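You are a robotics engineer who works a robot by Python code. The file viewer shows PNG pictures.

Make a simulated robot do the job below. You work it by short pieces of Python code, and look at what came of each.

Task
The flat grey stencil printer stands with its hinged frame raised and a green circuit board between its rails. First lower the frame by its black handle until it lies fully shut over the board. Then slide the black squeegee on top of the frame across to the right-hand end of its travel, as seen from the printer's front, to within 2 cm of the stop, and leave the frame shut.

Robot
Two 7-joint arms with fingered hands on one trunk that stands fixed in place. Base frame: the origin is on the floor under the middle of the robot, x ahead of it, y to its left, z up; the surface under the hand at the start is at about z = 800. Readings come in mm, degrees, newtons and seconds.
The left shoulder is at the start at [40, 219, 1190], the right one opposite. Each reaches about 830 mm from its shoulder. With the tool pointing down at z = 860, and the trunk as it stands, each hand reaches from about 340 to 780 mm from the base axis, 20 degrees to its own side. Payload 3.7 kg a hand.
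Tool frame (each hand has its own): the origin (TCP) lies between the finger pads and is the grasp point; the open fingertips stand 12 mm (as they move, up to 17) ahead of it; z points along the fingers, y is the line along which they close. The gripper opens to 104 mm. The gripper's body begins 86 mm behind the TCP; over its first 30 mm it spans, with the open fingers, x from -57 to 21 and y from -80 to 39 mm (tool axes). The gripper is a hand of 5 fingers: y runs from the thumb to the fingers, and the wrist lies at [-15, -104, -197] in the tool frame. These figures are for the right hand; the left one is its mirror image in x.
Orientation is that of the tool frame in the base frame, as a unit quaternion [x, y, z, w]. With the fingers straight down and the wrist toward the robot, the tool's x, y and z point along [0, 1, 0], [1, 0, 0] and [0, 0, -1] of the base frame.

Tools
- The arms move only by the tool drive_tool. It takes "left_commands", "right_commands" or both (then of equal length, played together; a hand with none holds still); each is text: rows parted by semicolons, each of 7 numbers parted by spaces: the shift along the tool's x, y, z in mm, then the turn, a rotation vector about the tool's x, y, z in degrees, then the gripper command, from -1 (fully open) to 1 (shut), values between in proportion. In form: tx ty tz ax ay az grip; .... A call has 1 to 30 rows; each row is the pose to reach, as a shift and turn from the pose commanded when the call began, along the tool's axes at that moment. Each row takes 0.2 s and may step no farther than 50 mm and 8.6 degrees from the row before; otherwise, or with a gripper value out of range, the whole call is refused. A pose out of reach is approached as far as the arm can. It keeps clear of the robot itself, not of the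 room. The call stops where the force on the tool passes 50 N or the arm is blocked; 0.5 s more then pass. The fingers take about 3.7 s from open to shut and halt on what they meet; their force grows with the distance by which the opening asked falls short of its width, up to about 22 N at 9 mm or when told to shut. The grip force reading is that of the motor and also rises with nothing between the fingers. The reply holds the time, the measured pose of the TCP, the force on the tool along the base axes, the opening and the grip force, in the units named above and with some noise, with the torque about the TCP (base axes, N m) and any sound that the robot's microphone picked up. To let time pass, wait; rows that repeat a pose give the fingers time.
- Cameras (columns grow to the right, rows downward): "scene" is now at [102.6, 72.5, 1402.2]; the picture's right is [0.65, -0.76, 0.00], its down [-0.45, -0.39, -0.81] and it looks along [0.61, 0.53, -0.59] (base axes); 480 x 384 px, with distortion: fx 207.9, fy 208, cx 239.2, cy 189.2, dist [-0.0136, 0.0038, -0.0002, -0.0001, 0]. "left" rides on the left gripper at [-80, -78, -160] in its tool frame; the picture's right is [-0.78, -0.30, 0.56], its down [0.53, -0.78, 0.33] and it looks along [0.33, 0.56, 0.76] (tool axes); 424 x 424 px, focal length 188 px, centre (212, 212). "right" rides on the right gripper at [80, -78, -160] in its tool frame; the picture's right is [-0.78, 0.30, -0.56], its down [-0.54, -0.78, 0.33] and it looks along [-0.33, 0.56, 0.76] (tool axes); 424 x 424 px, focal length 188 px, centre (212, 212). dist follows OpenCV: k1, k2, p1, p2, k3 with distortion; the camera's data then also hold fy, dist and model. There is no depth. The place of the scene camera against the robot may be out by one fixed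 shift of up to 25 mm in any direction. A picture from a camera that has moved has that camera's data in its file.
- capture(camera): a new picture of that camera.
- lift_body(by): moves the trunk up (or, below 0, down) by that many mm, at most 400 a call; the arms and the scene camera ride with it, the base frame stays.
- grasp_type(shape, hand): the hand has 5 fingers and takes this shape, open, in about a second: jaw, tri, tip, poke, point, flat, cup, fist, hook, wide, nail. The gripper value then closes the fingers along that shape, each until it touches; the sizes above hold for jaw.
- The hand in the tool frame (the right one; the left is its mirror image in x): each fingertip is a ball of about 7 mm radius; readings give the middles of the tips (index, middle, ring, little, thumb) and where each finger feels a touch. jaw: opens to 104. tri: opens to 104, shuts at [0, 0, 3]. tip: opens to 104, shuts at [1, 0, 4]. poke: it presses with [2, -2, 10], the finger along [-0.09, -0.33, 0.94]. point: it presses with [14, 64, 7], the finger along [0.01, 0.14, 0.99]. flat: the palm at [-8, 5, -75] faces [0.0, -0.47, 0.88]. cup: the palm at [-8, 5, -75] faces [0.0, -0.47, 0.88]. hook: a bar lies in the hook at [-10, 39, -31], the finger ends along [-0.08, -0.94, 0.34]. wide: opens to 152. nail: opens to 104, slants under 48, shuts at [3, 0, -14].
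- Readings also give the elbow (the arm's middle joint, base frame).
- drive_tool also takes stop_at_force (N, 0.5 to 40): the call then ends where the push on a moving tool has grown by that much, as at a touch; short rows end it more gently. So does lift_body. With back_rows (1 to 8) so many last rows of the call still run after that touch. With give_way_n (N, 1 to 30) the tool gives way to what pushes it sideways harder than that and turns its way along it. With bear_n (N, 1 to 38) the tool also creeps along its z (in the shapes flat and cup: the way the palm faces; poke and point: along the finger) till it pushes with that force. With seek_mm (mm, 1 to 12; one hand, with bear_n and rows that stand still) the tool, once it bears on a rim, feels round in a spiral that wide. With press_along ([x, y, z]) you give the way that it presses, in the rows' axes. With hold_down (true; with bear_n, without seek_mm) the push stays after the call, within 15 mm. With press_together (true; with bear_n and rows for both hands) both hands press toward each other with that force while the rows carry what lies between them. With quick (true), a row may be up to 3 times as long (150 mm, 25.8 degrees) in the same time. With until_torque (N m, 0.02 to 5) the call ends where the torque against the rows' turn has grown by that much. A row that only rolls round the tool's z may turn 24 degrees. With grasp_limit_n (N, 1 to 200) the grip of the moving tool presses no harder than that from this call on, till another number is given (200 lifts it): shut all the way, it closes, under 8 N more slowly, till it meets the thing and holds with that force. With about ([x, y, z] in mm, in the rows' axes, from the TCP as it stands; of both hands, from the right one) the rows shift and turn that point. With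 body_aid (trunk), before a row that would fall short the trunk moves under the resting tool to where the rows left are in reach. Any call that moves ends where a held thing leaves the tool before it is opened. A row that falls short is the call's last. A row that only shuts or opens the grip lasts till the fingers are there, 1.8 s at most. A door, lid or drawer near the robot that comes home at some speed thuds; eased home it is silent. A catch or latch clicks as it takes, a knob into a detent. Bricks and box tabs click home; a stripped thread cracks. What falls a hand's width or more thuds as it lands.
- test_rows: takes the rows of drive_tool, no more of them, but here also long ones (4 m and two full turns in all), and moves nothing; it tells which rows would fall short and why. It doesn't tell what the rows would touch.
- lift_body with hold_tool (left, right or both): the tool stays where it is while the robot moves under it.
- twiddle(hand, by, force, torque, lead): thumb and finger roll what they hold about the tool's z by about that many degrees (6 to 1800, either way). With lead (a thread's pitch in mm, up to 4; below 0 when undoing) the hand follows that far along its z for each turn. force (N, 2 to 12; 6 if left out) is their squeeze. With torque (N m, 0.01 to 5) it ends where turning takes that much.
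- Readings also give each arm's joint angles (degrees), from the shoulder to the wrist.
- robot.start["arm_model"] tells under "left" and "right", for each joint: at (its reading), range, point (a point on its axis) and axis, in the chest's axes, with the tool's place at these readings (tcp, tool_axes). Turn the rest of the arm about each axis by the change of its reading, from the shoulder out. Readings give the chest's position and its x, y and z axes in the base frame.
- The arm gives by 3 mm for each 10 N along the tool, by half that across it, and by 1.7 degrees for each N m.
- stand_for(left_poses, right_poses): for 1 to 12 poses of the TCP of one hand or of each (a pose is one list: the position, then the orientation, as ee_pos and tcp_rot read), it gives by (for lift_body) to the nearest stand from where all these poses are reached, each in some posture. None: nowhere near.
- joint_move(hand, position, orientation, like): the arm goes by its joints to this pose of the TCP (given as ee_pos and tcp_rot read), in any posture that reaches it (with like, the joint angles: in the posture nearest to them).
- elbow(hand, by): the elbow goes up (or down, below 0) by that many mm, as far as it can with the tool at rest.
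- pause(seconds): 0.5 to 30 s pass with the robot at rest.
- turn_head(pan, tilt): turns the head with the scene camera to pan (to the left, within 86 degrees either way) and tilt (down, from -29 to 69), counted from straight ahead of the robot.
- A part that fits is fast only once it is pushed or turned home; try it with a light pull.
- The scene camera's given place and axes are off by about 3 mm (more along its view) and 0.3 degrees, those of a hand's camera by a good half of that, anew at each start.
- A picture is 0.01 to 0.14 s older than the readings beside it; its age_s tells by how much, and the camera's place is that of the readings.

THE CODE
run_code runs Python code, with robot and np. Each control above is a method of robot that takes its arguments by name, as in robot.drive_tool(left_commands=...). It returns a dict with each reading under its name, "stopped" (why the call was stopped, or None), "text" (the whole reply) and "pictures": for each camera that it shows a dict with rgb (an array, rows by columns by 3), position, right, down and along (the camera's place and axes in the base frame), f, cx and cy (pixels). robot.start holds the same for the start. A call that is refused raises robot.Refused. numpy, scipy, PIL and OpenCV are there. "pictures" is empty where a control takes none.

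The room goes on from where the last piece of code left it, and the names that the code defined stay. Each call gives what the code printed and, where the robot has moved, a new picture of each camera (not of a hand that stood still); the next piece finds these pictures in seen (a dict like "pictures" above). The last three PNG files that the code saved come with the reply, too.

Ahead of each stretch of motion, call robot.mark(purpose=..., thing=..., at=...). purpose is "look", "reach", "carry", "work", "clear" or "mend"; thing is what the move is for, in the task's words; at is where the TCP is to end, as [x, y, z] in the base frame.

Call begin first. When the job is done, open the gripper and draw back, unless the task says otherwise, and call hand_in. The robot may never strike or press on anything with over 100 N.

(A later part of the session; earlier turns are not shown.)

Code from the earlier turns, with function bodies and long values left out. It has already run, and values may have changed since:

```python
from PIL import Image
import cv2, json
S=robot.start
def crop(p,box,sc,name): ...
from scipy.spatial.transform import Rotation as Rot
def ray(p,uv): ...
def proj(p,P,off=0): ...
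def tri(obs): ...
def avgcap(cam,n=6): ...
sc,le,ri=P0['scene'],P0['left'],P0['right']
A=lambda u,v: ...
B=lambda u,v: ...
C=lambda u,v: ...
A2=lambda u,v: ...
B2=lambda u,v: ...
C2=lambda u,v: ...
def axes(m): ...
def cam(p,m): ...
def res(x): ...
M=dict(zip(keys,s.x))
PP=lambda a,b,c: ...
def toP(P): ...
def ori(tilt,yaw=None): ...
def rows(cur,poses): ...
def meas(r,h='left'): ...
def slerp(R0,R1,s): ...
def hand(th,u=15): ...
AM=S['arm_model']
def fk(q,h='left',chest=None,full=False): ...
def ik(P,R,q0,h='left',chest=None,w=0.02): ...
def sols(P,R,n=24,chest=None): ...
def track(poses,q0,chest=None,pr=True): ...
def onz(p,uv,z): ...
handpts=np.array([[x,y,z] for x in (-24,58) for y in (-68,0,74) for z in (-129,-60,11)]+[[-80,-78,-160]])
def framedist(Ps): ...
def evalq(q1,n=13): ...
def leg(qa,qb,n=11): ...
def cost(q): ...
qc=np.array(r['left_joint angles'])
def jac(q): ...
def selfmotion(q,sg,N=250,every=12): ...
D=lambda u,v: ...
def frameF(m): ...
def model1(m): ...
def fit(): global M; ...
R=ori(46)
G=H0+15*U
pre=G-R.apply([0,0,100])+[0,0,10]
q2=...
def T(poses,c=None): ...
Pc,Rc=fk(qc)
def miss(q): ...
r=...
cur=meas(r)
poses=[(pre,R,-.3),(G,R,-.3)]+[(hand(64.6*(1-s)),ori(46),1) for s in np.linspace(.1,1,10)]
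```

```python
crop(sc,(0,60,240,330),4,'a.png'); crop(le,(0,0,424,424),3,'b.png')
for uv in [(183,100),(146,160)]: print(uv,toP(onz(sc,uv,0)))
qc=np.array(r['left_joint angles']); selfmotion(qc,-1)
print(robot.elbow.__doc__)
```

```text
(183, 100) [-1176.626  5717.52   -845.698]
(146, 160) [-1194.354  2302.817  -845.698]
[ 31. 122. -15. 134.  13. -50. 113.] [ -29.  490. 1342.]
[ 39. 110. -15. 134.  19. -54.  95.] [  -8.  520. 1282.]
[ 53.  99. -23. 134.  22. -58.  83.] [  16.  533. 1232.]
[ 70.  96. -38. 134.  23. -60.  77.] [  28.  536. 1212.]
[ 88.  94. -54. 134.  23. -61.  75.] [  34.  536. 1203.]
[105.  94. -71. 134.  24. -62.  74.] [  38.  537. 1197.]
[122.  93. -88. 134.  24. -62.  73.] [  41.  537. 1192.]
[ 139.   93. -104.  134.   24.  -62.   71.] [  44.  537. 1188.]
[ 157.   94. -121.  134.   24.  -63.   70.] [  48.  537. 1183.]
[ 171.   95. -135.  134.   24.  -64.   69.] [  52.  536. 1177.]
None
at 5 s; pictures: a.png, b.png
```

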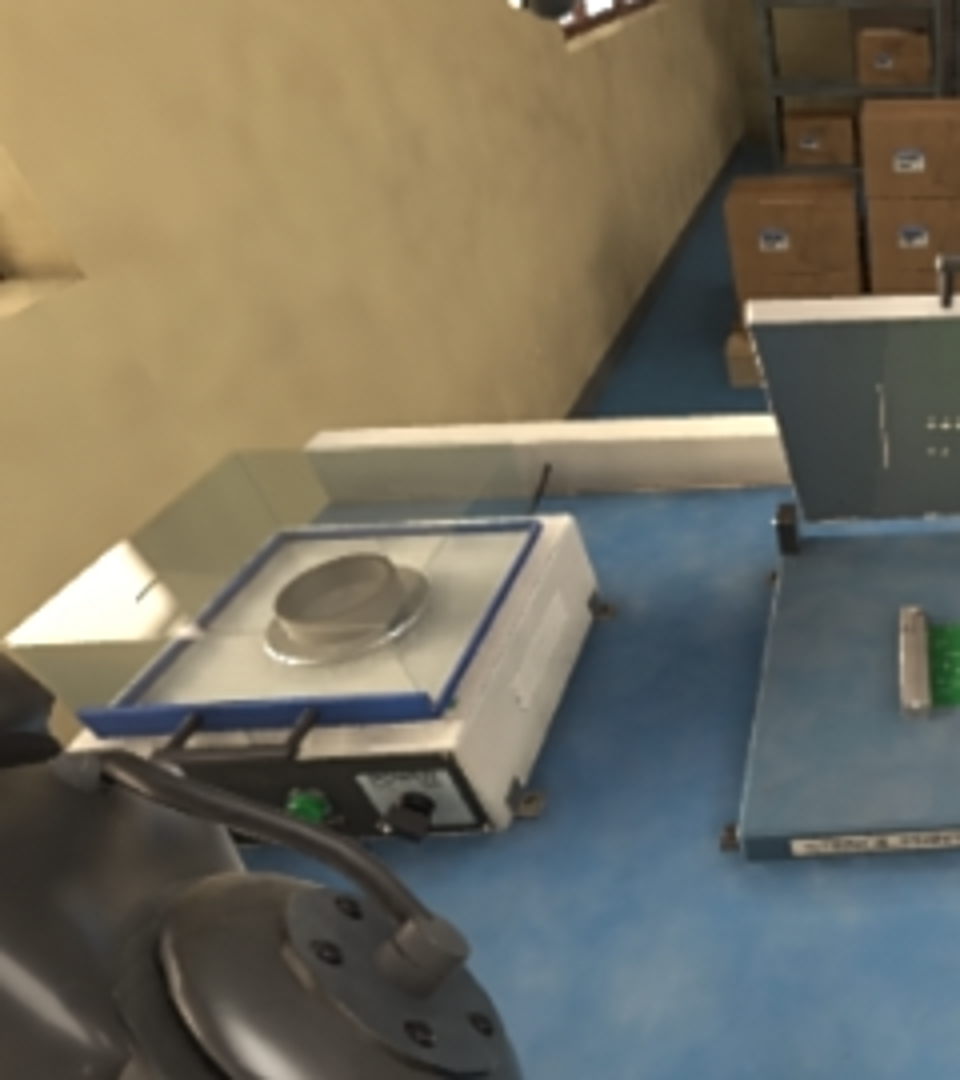

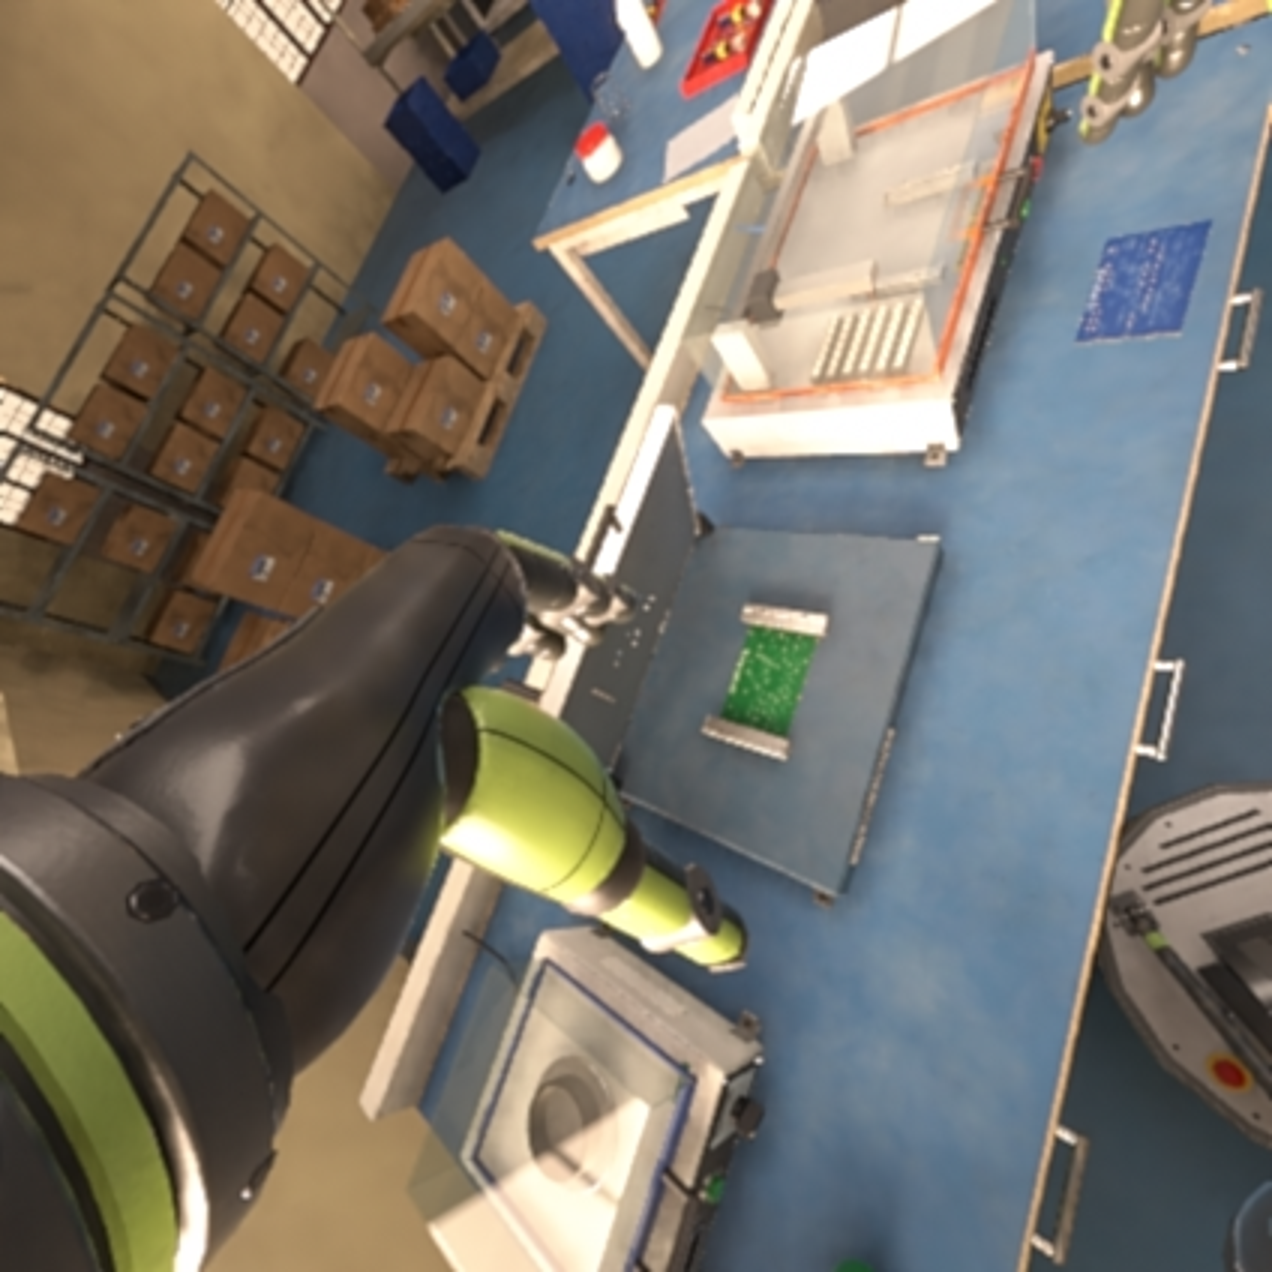

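```python
A3=lambda u,v:(cam(sc,M),np.array([u/4-.5,60+v/4-.5])); B3=lambda u,v:(cam(le,M),np.array([u/3-.5,v/3-.5]))
for nm,o in dict(topRL=[A3(238,452),B3(407,1190)],rimFR=[A3(440,712),B3(694,1078)],rimRR=[A3(540,522),B3(547,962)],rimRL=[A3(277,535),B3(463,1160)]).items():
    P,e=tri(o); print(nm,toP(P).round(0),P.round(0),e)
zt=tri([A3(238,452),B3(407,1190)])[0][2]
for uv in [(5,643),(520,445),(385,628)]: print(toP(onz(sc,A3(*uv)[1],zt)))
for j2 in (80,70,60,50,40,30):
    q,e=ik(Pc,Rc,np.array([20+(80-j2)*.7,j2,30-(80-j2)*.3,134,25,-66-(80-j2)*.45,62-(80-j2)]));E=fk(q,full=True)[2][3]; print(q.round(0),toP(E).round(0))
```

```text
topRL [-668.  302.  162.] [ 152.  956. 1007.] [array([-0.2, -0. ]), array([ 0.1, -0.3])]
rimFR [-431.   70.   71.] [157. 624. 917.] [array([-0.1,  0. ]), array([-0. , -0.1])]
rimRR [-425.  285.   85.] [313. 773. 930.] [array([-0.2,  0. ]), array([ 0. , -0.2])]
rimRL [-701.  331.   50.] [149. 999. 895.] [array([ 0.7, -0. ]), array([-0.2,  0.7])]
[-671.98    66.384  161.661]
[-423.142  296.11   161.661]
[-430.776   63.988  161.661]
[ 16.  81.  24. 134.  25. -66.  63.] [-430.  -56.  310.]
[ 29.  73.  16. 134.  25. -70.  54.] [-402.  -42.  278.]
[ 37.  61.  15. 134.  25. -75.  42.] [-353.  -27.  238.]
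[ 42.  51.  16. 134.  23. -80.  31.] [-302.  -21.  212.]
[ 46.  41.  18. 134.  21. -84.  21.] [-251.  -20.  197.]
[ 50.  32.  21. 134.  18. -88.  11.] [-200.  -24.  190.]
at 5 s; pictures: none, as the robot has not moved
```

```python
def missq(q):
    Wr=fk(q,full=True)[2][5]; qq=q.copy(); qq[1]=AM['left']['at'][1]+dj2; return fk(qq,full=True)[2][5]@ay-Wr@ay
a1,a2,a3=[np.array(AM['left']['axis'][i]) for i in range(3)]
dj2=-np.degrees(np.arccos(a1@a3/np.linalg.norm(a1)/np.linalg.norm(a3))); ay=-np.array(S['chest axes']).T@a1
Pc,Rc=fk(qc); ss=np.linspace(0,.2,21); ms=[]
for s in ss:
    q,e=ik(Pc+(pre-cur[0])*s,slerp(cur[1],R,s)*cur[1].inv()*Rc,qc); ms.append(missq(q))
ms=np.array(ms); print(dj2,ms); s0=np.interp(0,ms,ss) if ms[-1]>ms[0] else np.interp(0,-ms,ss); print(s0)
assert .02<s0<.18
def show(r): print({k:r[k] for k in ['stopped','clock','left_ee_pos','left_tcp_rot','left_ft_force','left_ft_torque','left_finger_gap','left_finger_force','left_joint angles','left_elbow']}, toP(r['left_ee_pos']).round(1))
r=robot.drive_tool(left_commands=rows(cur,[(cur[0]+(pre-cur[0])*s0*k,slerp(cur[1],R,s0*k),-.4) for k in (.5,1)]))
show(r); m_=missq(np.array(r['left_joint angles'])); print(m_)
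if abs(m_)<3:
    r=robot.elbow(hand='left',by=1040-r['left_elbow'][2]); print(r['text'])
    cur=meas(r); print(T(poses))
```

```text
-38.84359738040985 [-14.114 -12.572 -11.016  -9.446  -7.86   -6.26   -4.645  -3.015  -1.37
   0.289   1.963   3.652   5.355   7.073   8.805  10.552  12.313  14.089
  15.88   17.685  19.504]
0.0882575256011836
{'stopped': None, 'clock': 5.9, 'left_ee_pos': [456.7, 409.6, 1330.3], 'left_tcp_rot': [0.471, 0.708, 0.408, 0.332], 'left_ft_force': [-1.4, -0.5, -0.7], 'left_ft_torque': [-0.01, 0.0, 0.02], 'left_finger_gap': 74.2, 'left_finger_force': 6.0, 'left_joint angles': [25.4, 124.9, -10.2, 134.8, 15.8, -54.7, 114.0], 'left_elbow': [-17.7, 481.5, 1361.0]} [-67.4 128.6 484.6]
-1.9829069330800735
clock: 7.5
left_ee_pos: [456.3, 409.9, 1330.3]
left_tcp_rot: [0.471, 0.708, 0.408, 0.332]
left_ft_force: [-0.6, 0.3, 0.4]
left_ft_torque: [0.0, -0.01, 0.05]
left_finger_gap: 73.8
left_finger_force: 0.1
left_shape: jaw
left_fingertips: [[-6.1, 43.7, 4.5], [10.8, 43.7, 4.7], [27.4, 43.6, -0.4], [42.5, 44.7, -13.0], [0.1, -43.9, 2.6]]
left_joint angles: [45.4, 91.5, -11.5, 134.5, 23.9, -67.3, 74.6]
left_elbow: [50.9, 538.1, 1207.8]
left hand out of reach, approached as far as the arm can: row 1
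right_ee_pos: [425.8, 22.5, 1286.1]
right_tcp_rot: [0.707, 0.707, 0.0, 0.0]
right_ft_force: [0.7, 0.0, 0.5]
right_ft_torque: [0.0, 0.01, 0.02]
right_finger_gap: 103.7
right_finger_force: 0.2
right_shape: jaw
right_fingertips: [[6.2, 57.5, 3.3], [-11.1, 58.7, 4.4], [-28.0, 58.8, 0.0], [-43.2, 56.7, -19.0], [-0.4, -59.5, 2.2]]
right_joint angles: [138.0, 13.3, -91.9, 88.6, -79.3, 90.8, -104.8]
right_elbow: [251.2, -273.3, 1421.0]
trunk travel left (down, up): [-427.0, 44.0]
chest position: [1.0, 1.9, 1187.9]
chest axes: [[1.0, 0.0, -0.0011], [0.0, 1.0, -0.0018], [0.0011, 0.0018, 1.0]]
head pan, tilt: [40.8, 36.0]
left hand would fall short: row 7, 8, 9, 10, 11, 12 (row 7: joint 2, 6 at its end (1 is at the shoulder); short by 33.0 mm and 0.0 degrees; another posture of the arm reaches the last pose; with body_aid the robot looks for a place from which the rows are in reach)
at 8 s; pictures: scene, left
```

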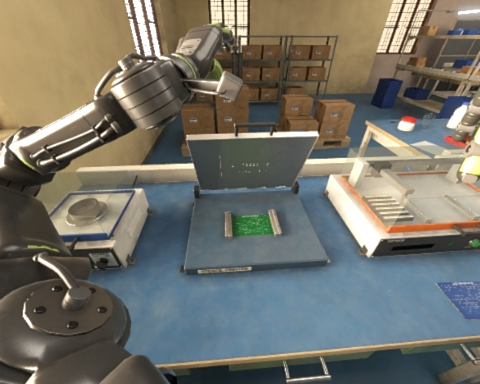

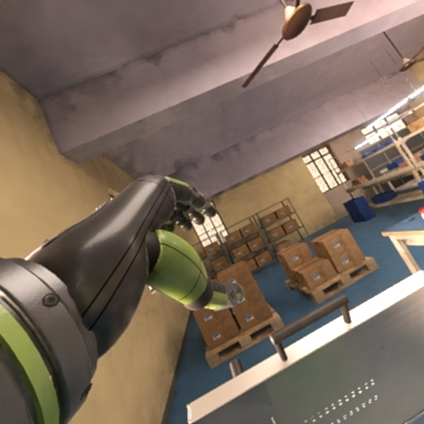

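```python
r=robot.elbow(hand='left',by=1045-r['left_elbow'][2]); show(r); print([l for l in r['text'].split('\n') if 'reach' in l])
cur=meas(r); print(T(poses)); print(missq(np.array(r['left_joint angles'])))
```

```text
{'stopped': None, 'clock': 10.8, 'left_ee_pos': [456.4, 410.4, 1330.1], 'left_tcp_rot': [0.471, 0.708, 0.408, 0.331], 'left_ft_force': [-0.4, 0.5, -0.2], 'left_ft_torque': [-0.01, -0.01, -0.01], 'left_finger_gap': 73.8, 'left_finger_force': 0.1, 'left_joint angles': [46.3, 90.7, -11.7, 134.3, 24.2, -67.7, 73.6], 'left_elbow': [53.5, 534.0, 1201.3]} [-68.2 129.  484.4]
['left hand out of reach, approached as far as the arm can: row 1']
left hand would fall short: row 7, 8, 9, 10, 11, 12 (row 7: joint 2, 6 at its end (1 is at the shoulder); short by 33.0 mm and 0.0 degrees; another posture of the arm reaches the last pose; with body_aid the robot looks for a place from which the rows are in reach)
-0.5964567624824895
at 11 s; pictures: scene
```

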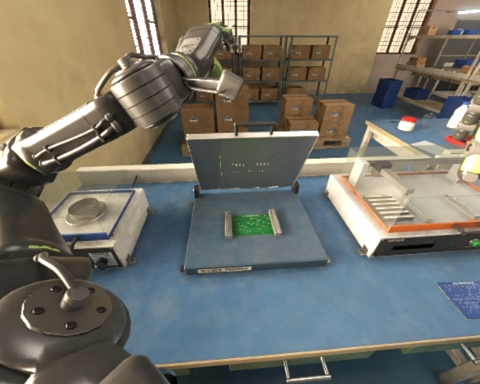

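```python
print(r['text'])
qc=np.array(r['left_joint angles']); Pc,Rc=fk(qc)
def fkc(q):
    P,Rt=fk(q); return P-Pc+cur[0],Rt*Rc.inv()*cur[1]
def arc(t0,t1,n=10): return [(hand(64.6*(1-s)),ori(t0+(t1-t0)*s),1) for s in np.linspace(1/n,1,n)]
tail=[(pre,R,-.3),(G,R,-.3)]+arc(46,46)
for d in (3,6,10,20,40):
    lead=[]
    for k in (.33,.66,1):
        q=qc.copy(); q[1]-=d*k; lead.append((*fkc(q),-.4))
    print(d,toP(lead[-1][0]).round(0),T(lead+tail))
lead=[(*fkc(qc+(q2-qc)*k),-.4) for k in (.25,.5,.75)]
print(T(lead+tail))
```

```text
clock: 10.8
left_ee_pos: [456.4, 410.4, 1330.1]
left_tcp_rot: [0.471, 0.708, 0.408, 0.331]
left_ft_force: [-0.4, 0.5, -0.2]
left_ft_torque: [-0.01, -0.01, -0.01]
left_finger_gap: 73.8
left_finger_force: 0.1
left_shape: jaw
left_fingertips: [[-6.1, 43.7, 4.5], [10.8, 43.7, 4.7], [27.4, 43.6, -0.4], [42.5, 44.7, -13.0], [0.1, -43.9, 2.6]]
left_joint angles: [46.3, 90.7, -11.7, 134.3, 24.2, -67.7, 73.6]
left_elbow: [53.5, 534.0, 1201.3]
left hand out of reach, approached as far as the arm can: row 1
right_ee_pos: [426.0, 22.8, 1285.9]
right_tcp_rot: [0.707, 0.707, 0.0, 0.0]
right_ft_force: [-0.6, 0.8, -0.8]
right_ft_torque: [-0.01, 0.0, 0.02]
right_finger_gap: 103.7
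right_finger_force: 0.1
right_shape: jaw
right_fingertips: [[6.2, 57.5, 3.3], [-11.1, 58.7, 4.4], [-28.0, 58.8, 0.0], [-43.2, 56.7, -19.0], [-0.4, -59.5, 2.2]]
right_joint angles: [138.1, 13.2, -91.9, 88.3, -79.2, 90.9, -105.0]
right_elbow: [250.5, -272.6, 1421.6]
trunk travel left (down, up): [-426.0, 46.0]
chest position: [1.4, 2.5, 1187.2]
chest axes: [[1.0, 0.0, -0.0011], [0.0, 1.0, -0.0019], [0.0011, 0.0019, 1.0]]
head pan, tilt: [40.8, 36.0]
3 [-56. 126. 478.] every row is in reach
6 [-43. 123. 472.] every row is in reach
10 [-27. 118. 464.] every row is in reach
20 [ 15.  99. 448.] every row is in reach
40 [ 91.  45. 433.] every row is in reach
every row is in reach
at 11 s; pictures: scene
```

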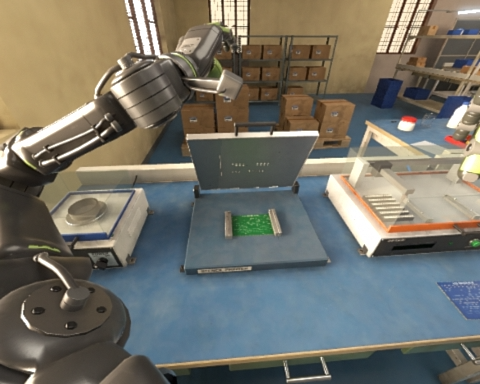

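```python
R=ori(46); pre=G-R.apply([0,0,65])
lead=[]
for d in (2,5,9):
    q=qc.copy(); q[1]-=d; lead.append((*fkc(q),-.3))
Pa,Ra,_=lead[-1]
path=lead+[(Pa+(pre-Pa)*s,slerp(Ra,R,s),-.15) for s in (.2,.42,.64,.82,.95,1)]
print([round(framedist(P+Rt.apply(handpts*[1,.75,1]))) for P,Rt,g in path])
t=T(path+[(G,R,-.15)]+arc(46,46,18)); print(t)
if t.startswith('every'):
    robot.mark(purpose='reach',thing='black handle of the frame',at=G.round(1).tolist())
    r=robot.drive_tool(left_commands=rows(cur,path)); show(r); cur=meas(r)
    print(T([(G,R,-.15)]+arc(46,46,18)))
    L2=avgcap('left'); crop(L2,(100,150,424,424),4,'a.png')
```

```text
[93, 81, 69, 64, 61, 60, 53, 49, 47]
every row is in reach
{'stopped': None, 'clock': 13.2, 'left_ee_pos': [522.9, 357.5, 1248.2], 'left_tcp_rot': [0.351, 0.852, 0.36, 0.148], 'left_ft_force': [0.0, 0.6, -0.7], 'left_ft_torque': [0.02, -0.03, 0.01], 'left_finger_gap': 60.6, 'left_finger_force': 0.1, 'left_joint angles': [64.5, 34.5, -28.6, 119.6, -16.6, -114.4, 38.2], 'left_elbow': [289.5, 388.9, 1087.7]} [ 16.3 138.2 402.5]
every row is in reach
at 13 s; pictures: scene, left, a.png
```

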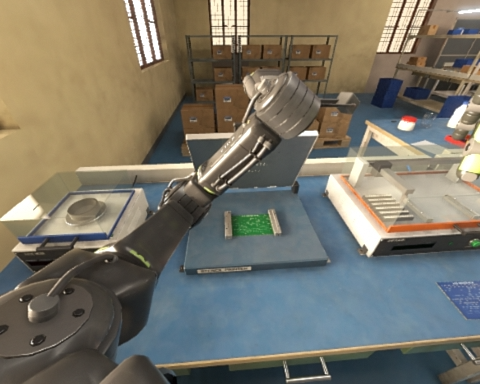

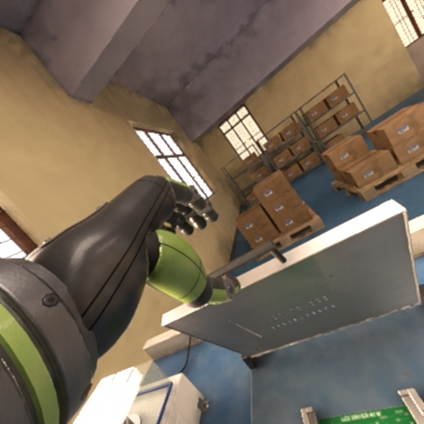

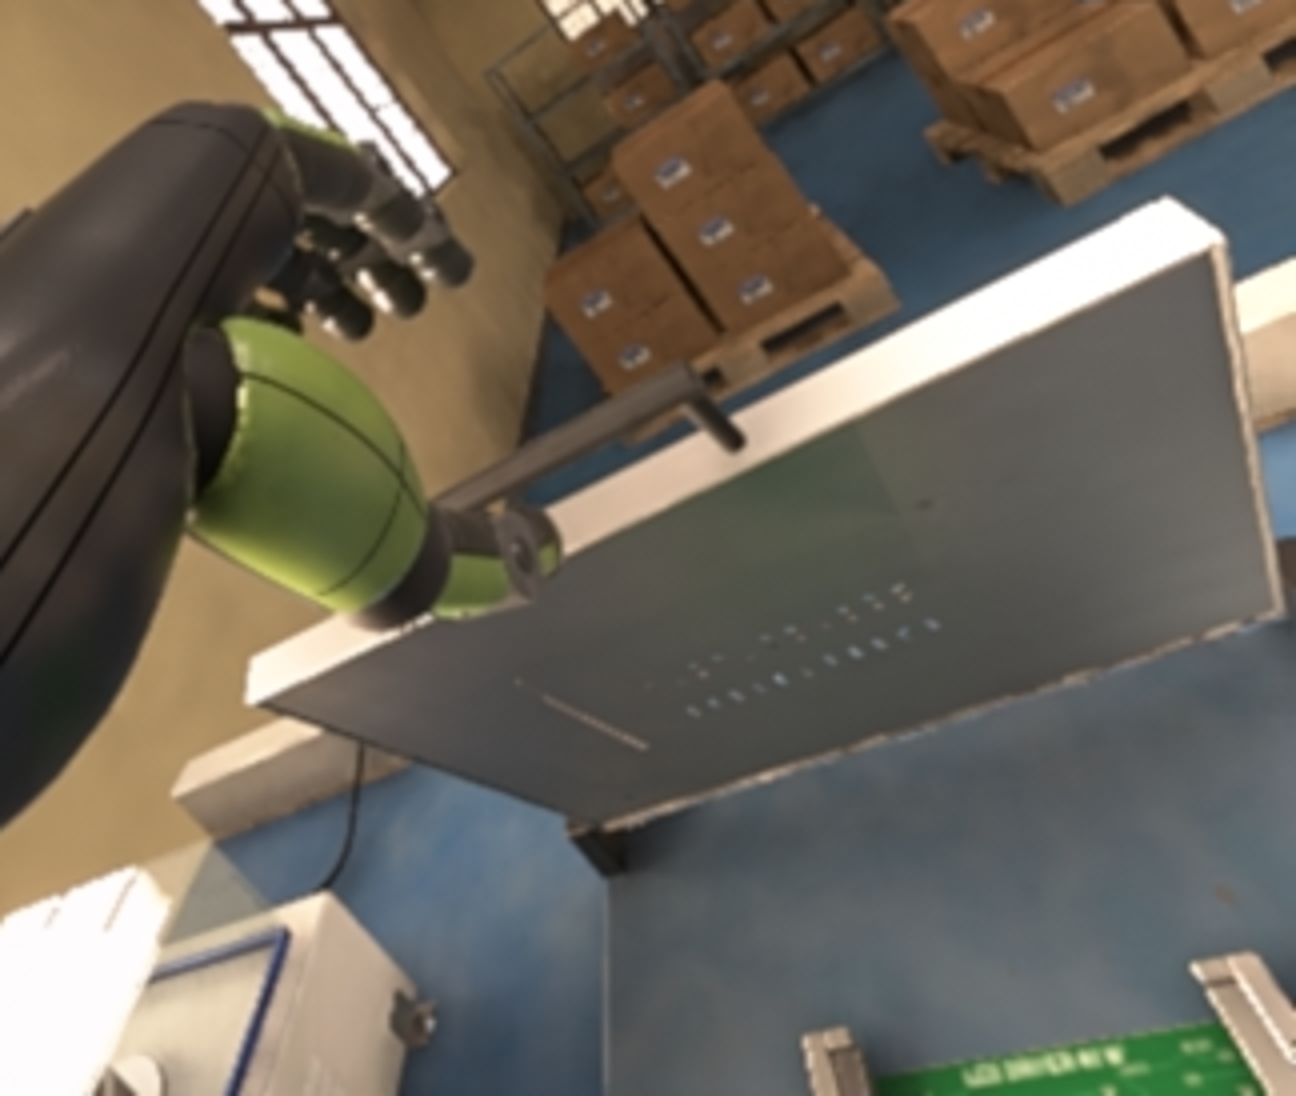

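```python
E=lambda u,v:(L2,np.array([100+u/4-.5,150+v/4-.5]))
def cam(p,m):
    c='s' if 'dist' in p else 'r' if (p is ri or p.get('which')=='r') else 'l'
    Cx=np.stack([p['right'],p['down'],p['along']],1)
    Rr=Rot.from_rotvec(Cx@np.radians([m[f'r{c}{i}'] for i in range(3)])); q=dict(p)
    for k in ['right','down','along']: q[k]=Rr.apply(p[k])
    q['position']=p['position']+(np.array([m['sx'],m['sy'],m['sz']]) if c=='s' else Cx@np.array([m[f'p{c}{i}'] for i in range(3)]))
    return q
def model2(m):
    Pp,F=frameF(m)
    return model1(m)+[(F(m['hl'],m['Lh'],m['ho']),[E(697,378)]),(F(m['pl'],0,m['ho']),[E(736,441)]),
      (F(-m['Wf'],0,m['t']),[E(248,660)]),(F(-m['Wf'],0,0),[E(247,706)]),(F(m['Wf'],0,m['t']),[E(1167,197)]),(F(m['Wf'],0,0),[E(1226,240)]),
      (F(m['Wf'],-m['L'],0),[E(1283,616)]),(F(-m['Wf'],-m['L'],0),[E(606,832)]),(Pp(m['ru'],m['rv1'],m['rw']),[E(1252,953)]),(Pp(-m['ru'],m['rv1'],m['rw']),[E(803,1036)]),
      (np.array([m['dot0'],m['dot1'],m['dot2']]),[E(925,504)])]
model=model2; fit(); O,U,V,Wz=axes(M); Pp,F=frameF(M); H0=F(0,M['Lh'],M['ho']); print(H0,toP(H0), cur[1].inv().apply(H0-cur[0]))
print(toP(F(0,-M['L'],0)))
def overlay(p,box,s,Ps,name):
    im=np.array(Image.fromarray(p['rgb']).crop(box).resize(((box[2]-box[0])*s,(box[3]-box[1])*s),Image.BICUBIC))
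    for uv in proj(cam(p,M),np.array(Ps)):
        cv2.circle(im,(int((uv[0]+.5-box[0])*s),int((uv[1]+.5-box[1])*s)),3,(255,0,0),-1)
    Image.fromarray(im).save(name)
overlay(L2,(190,210,310,310),8,[H0+k*U for k in range(-50,51,20)],'a.png')
hp=[PP(sg*M['bu'],v,w) for sg in (-1,1) for v,w in [(M['bv'],0),(M['bv'],M['bw']),(345,25)]]
overlay(ri,(70,95,110,145),16,hp,'b.png'); overlay(L2,(230,340,270,380),16,hp,'c.png')
```

```text
ox=415.5±1.4, oy=271.3±1.6, oz=847.3±4.3, yaw=45.0±0.1, W=210.1±1.7, Wf=188.5±0.8, Tv=196.8±1.8, Tw=309.7±3.9, th=64.8±0.2, L=300.3±2.9, t=19.3±0.6, Lh=40.5±0.8, ho=9.0±0.7, hl=55.5±0.4, pl=50.1±0.4, ru=93.4±0.7, rv0=100.9±2.1, rv1=221.2±2.1, rw=13.7±3.6, ru0=441.9±0.0, bu=217.0±1.7, bv=327.1±2.7, bw=41.6±2.0, bu0=285.5±0.0, sx=3.9±2.7, sy=3.4±2.7, sz=-14.1±2.6, rs0=-0.3±0.3, rs1=-0.1±0.2, rs2=-0.1±0.1, rl0=-0.0±0.1, rl1=0.0±0.1, rl2=-0.0±0.1, rr0=-0.0±0.1, rr1=0.1±0.1, rr2=-0.1±0.1, pl0=1.1±1.1, pl1=-0.9±1.2, pl2=3.9±1.1, pr0=1.5±1.7, pr1=0.5±1.4, pr2=0.1±1.2, m10=937.3±9.4, m11=275.1±2.7, m12=910.0±7.9, m20=918.2±11.4, m21=268.3±2.9, m22=813.8±11.3, m30=693.3±8.5, m31=54.4±3.1, m32=825.5±14.0, dot0=639.9±1.4, dot1=371.7±1.4, dot2=1091.8±2.0
[-0.1  1.4 -0.3 -0.1 -0.1 -0.1  0.9  0.5  0.  -0.  -0.3 -0.4  0.1  0.8
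  0.7 -0.2 -0.5 -0.  -0.2 -0.   0.2 -0.5 -0.  -0.2 -0.3 -0.3  0.  -0.2
  0.1  0.2 -0.1  0.1 -0.6 -0.2 -0.2 -0.1  0.1 -0.1 -0.1  0.4 -0.2  0.4
 -0.3  1.3  0.5  0.2  0.   0.1  0.1 -0.5]
[ 548.287  403.967 1197.462] [ -0.    187.666 350.152] [14.674 -0.915 71.846]
[  0.    324.709  38.016]
at 13 s; pictures: a.png, b.png, c.png
```

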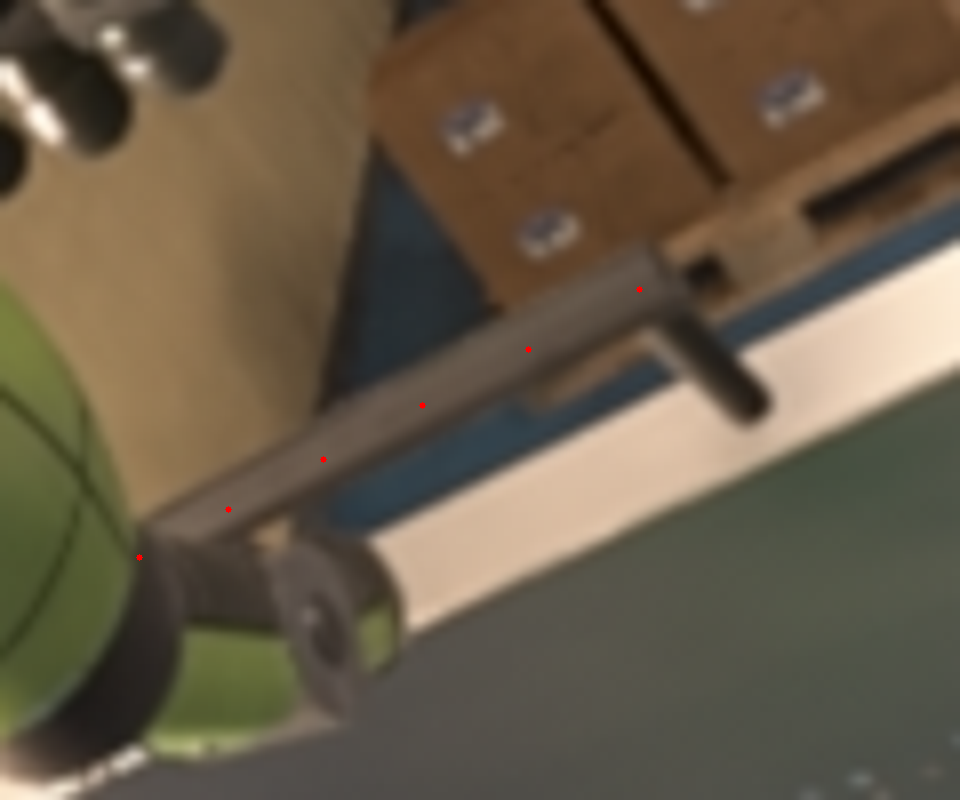

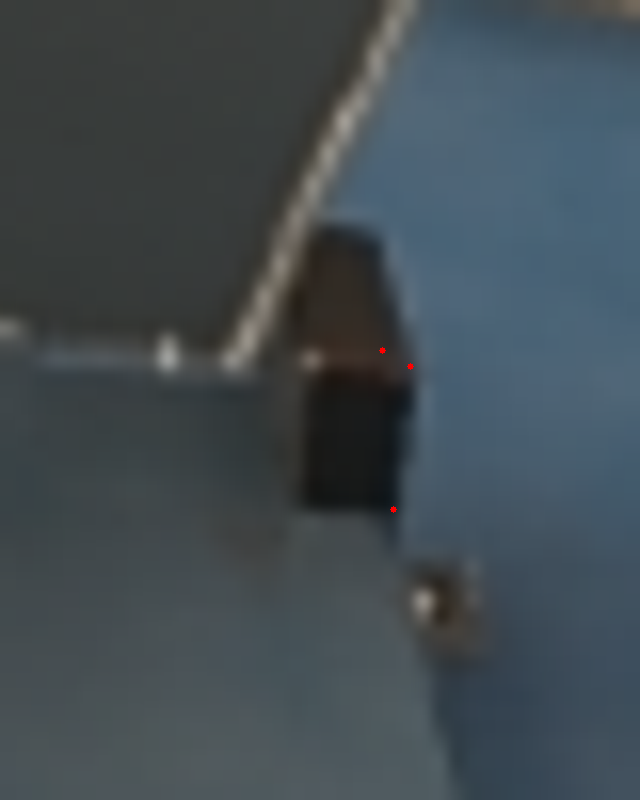

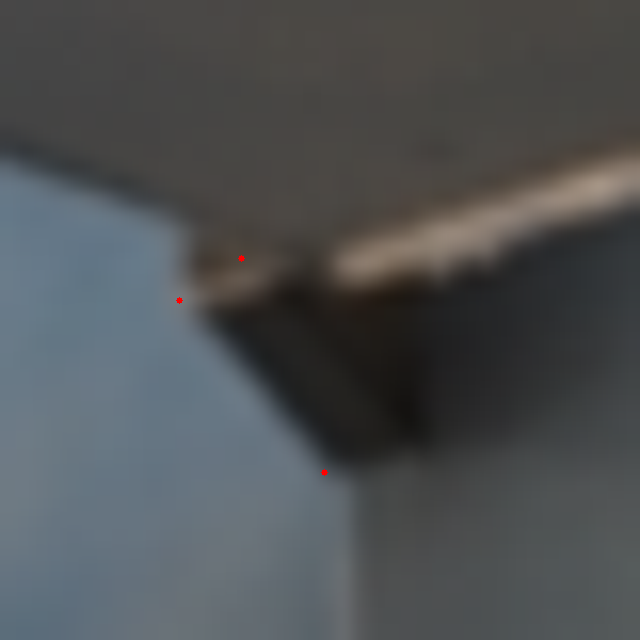

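```python
R=ori(46); G=H0+14*U+R.apply([0,0,2])
P0_=cur[0]
path=[(P0_+(G-P0_)*s,slerp(cur[1],R,s),g) for s,g in [(.2,-.1),(.45,0),(.7,.1),(.88,.15),(1,.2)]]
robot.mark(purpose='reach',thing='black handle of the frame',at=G.round(1).tolist())
r=robot.drive_tool(left_commands=rows(cur,path+[(G,R,1)]),grasp_limit_n=18); print(r['text']); cur=meas(r)
L3=avgcap('left',3); overlay(L3,(150,170,310,330),6,[H0+k*U for k in range(-50,51,20)],'a.png')
```

```text
clock: 17.0
left_ee_pos: [558.5, 395.8, 1193.7]
left_tcp_rot: [0.351, 0.851, 0.361, 0.151]
left_ft_force: [-0.3, -0.1, -1.0]
left_ft_torque: [0.06, 0.03, -0.05]
left_finger_gap: 5.8
left_finger_force: 18.0
left_shape: jaw
left_fingertips: [[-6.1, 6.7, 3.0], [11.5, 7.5, 4.1], [26.3, 9.0, 0.6], [42.4, 5.3, -12.6], [0.2, -12.1, 1.8]]
left_touch: [[-5.4, 3.9, 0.5], [10.4, 3.5, 1.4], [28.0, 3.8, -1.3], -, [0.4, -7.9, -0.1]]
left_joint angles: [53.8, 38.4, -25.5, 115.0, -16.4, -101.3, 45.2]
left_elbow: [251.9, 410.3, 1051.0]
right_ee_pos: [426.8, 23.1, 1285.2]
right_tcp_rot: [0.707, 0.707, -0.001, 0.001]
right_ft_force: [-0.3, 0.5, 0.2]
right_ft_torque: [-0.01, -0.01, -0.01]
right_finger_gap: 103.7
right_finger_force: 0.0
right_shape: jaw
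right_fingertips: [[6.2, 57.5, 3.3], [-11.1, 58.7, 4.4], [-28.0, 58.8, 0.0], [-43.2, 56.7, -19.0], [-0.4, -59.5, 2.2]]
right_joint angles: [138.3, 13.1, -91.8, 88.4, -79.2, 91.0, -104.8]
right_elbow: [249.3, -272.7, 1420.3]
left joints allow a turn about the tool's z of: [250.0, -170.0]
trunk travel left (down, up): [-424.0, 47.0]
chest position: [3.2, 2.2, 1186.8]
chest axes: [[1.0, 0.0, -0.0024], [0.0, 1.0, -0.0017], [0.0024, 0.0017, 1.0]]
head pan, tilt: [40.8, 36.0]
at 17 s; pictures: scene, left, a.png
```

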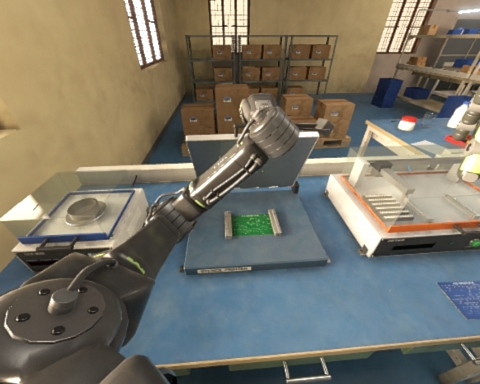

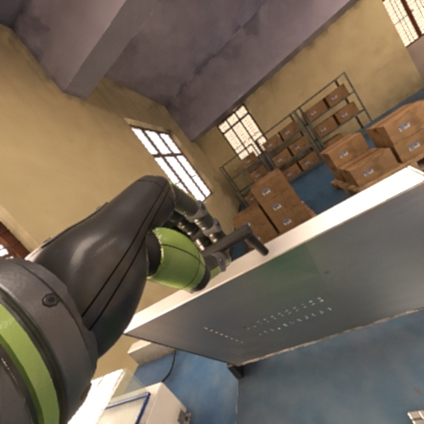

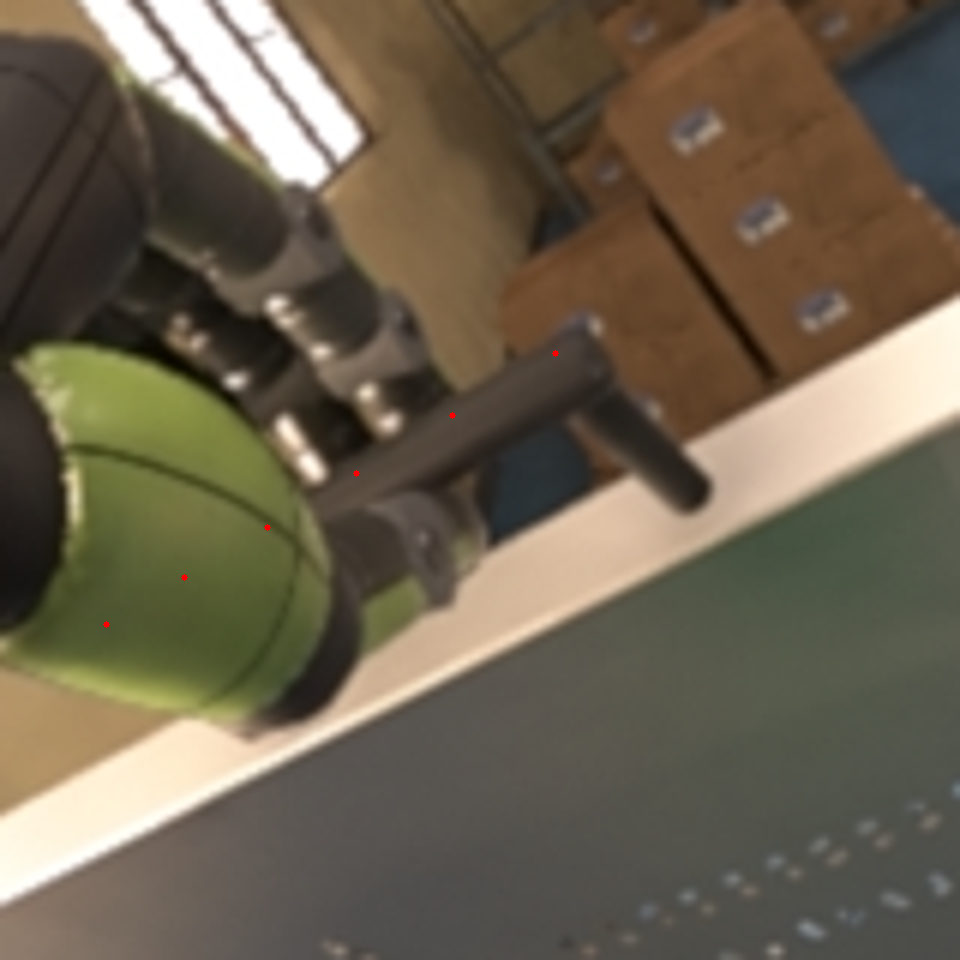

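```python
Hv,Hw=341.5,19.5
g=toP(cur[0]); Rh=np.hypot(g[1]-Hv,g[2]-Hw); th0=np.degrees(np.arctan2(g[2]-Hw,Hv-g[1])); ug=g[0]; print(Rh,th0)
st=np.array([.6,1.2,1.8,2.4]+[2.8]*10+[2.4,1.8,1.2,.6]); ths=th0-np.cumsum(st)
path=[(hand(t,ug),ori(46+3*(th0-t)/40),1) for t in ths]; print(ths[-1],T(path))
robot.mark(purpose='work',thing='frame, lowered by its black handle',at=hand(0,ug).round(1).tolist())
r=robot.drive_tool(left_commands=rows(cur,path)); print(r['text']); cur=meas(r); print(toP(cur[0]),toP(path[-1][0]))
L4=avgcap('left',4); S4=avgcap('scene',4); R4=avgcap('right',4); R4['which']='r'
crop(L4,(100,120,424,400),4,'a.png'); crop(S4,(165,125,345,285),6,'b.png'); crop(R4,(0,60,170,260),6,'c.png')
```

```text
360.6622778378053 65.00702145306323
25.007021453063224 every row is in reach
clock: 21.0
left_ee_pos: [437.5, 273.1, 1019.4]
left_tcp_rot: [0.349, 0.841, 0.382, 0.159]
left_ft_force: [4.5, 4.1, 0.2]
left_ft_torque: [0.07, -0.03, -0.06]
left_finger_gap: 4.3
left_finger_force: 18.4
left_shape: jaw
left_fingertips: [[-5.6, 7.9, 3.1], [11.8, 8.6, 3.4], [27.5, 7.9, -0.4], [42.4, 5.3, -12.6], [-1.1, -13.5, 1.6]]
left_touch: [[-5.5, 2.2, 3.0], [11.2, 3.3, 2.4], [28.2, 3.2, -0.4], -, [-1.0, -7.6, 2.3]]
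left_joint angles: [9.5, 14.2, -31.3, 134.7, -64.5, -93.7, 47.1]
left_elbow: [106.7, 285.6, 882.2]
right_ee_pos: [427.3, 23.4, 1286.1]
right_tcp_rot: [0.707, 0.707, -0.001, 0.0]
right_ft_force: [-1.4, 0.0, 0.4]
right_ft_torque: [-0.01, 0.03, 0.0]
right_finger_gap: 103.7
right_finger_force: 0.1
right_shape: jaw
right_fingertips: [[6.2, 57.5, 3.3], [-11.1, 58.7, 4.4], [-28.0, 58.8, 0.0], [-43.2, 56.7, -19.0], [-0.4, -59.5, 2.2]]
right_joint angles: [138.2, 13.1, -91.8, 88.5, -79.2, 91.0, -104.7]
right_elbow: [249.3, -272.7, 1420.3]
left joints allow a turn about the tool's z of: [30.0, -60.0]
trunk travel left (down, up): [-424.0, 47.0]
chest position: [4.0, 2.3, 1187.7]
chest axes: [[1.0, -0.0001, -0.0027], [0.0001, 1.0, -0.0017], [0.0027, 0.0017, 1.0]]
head pan, tilt: [40.8, 36.0]
[ 14.261  16.796 172.09 ] [ 12.997  14.648 171.963]
at 21 s; pictures: scene, left, a.png, b.png, c.png
```

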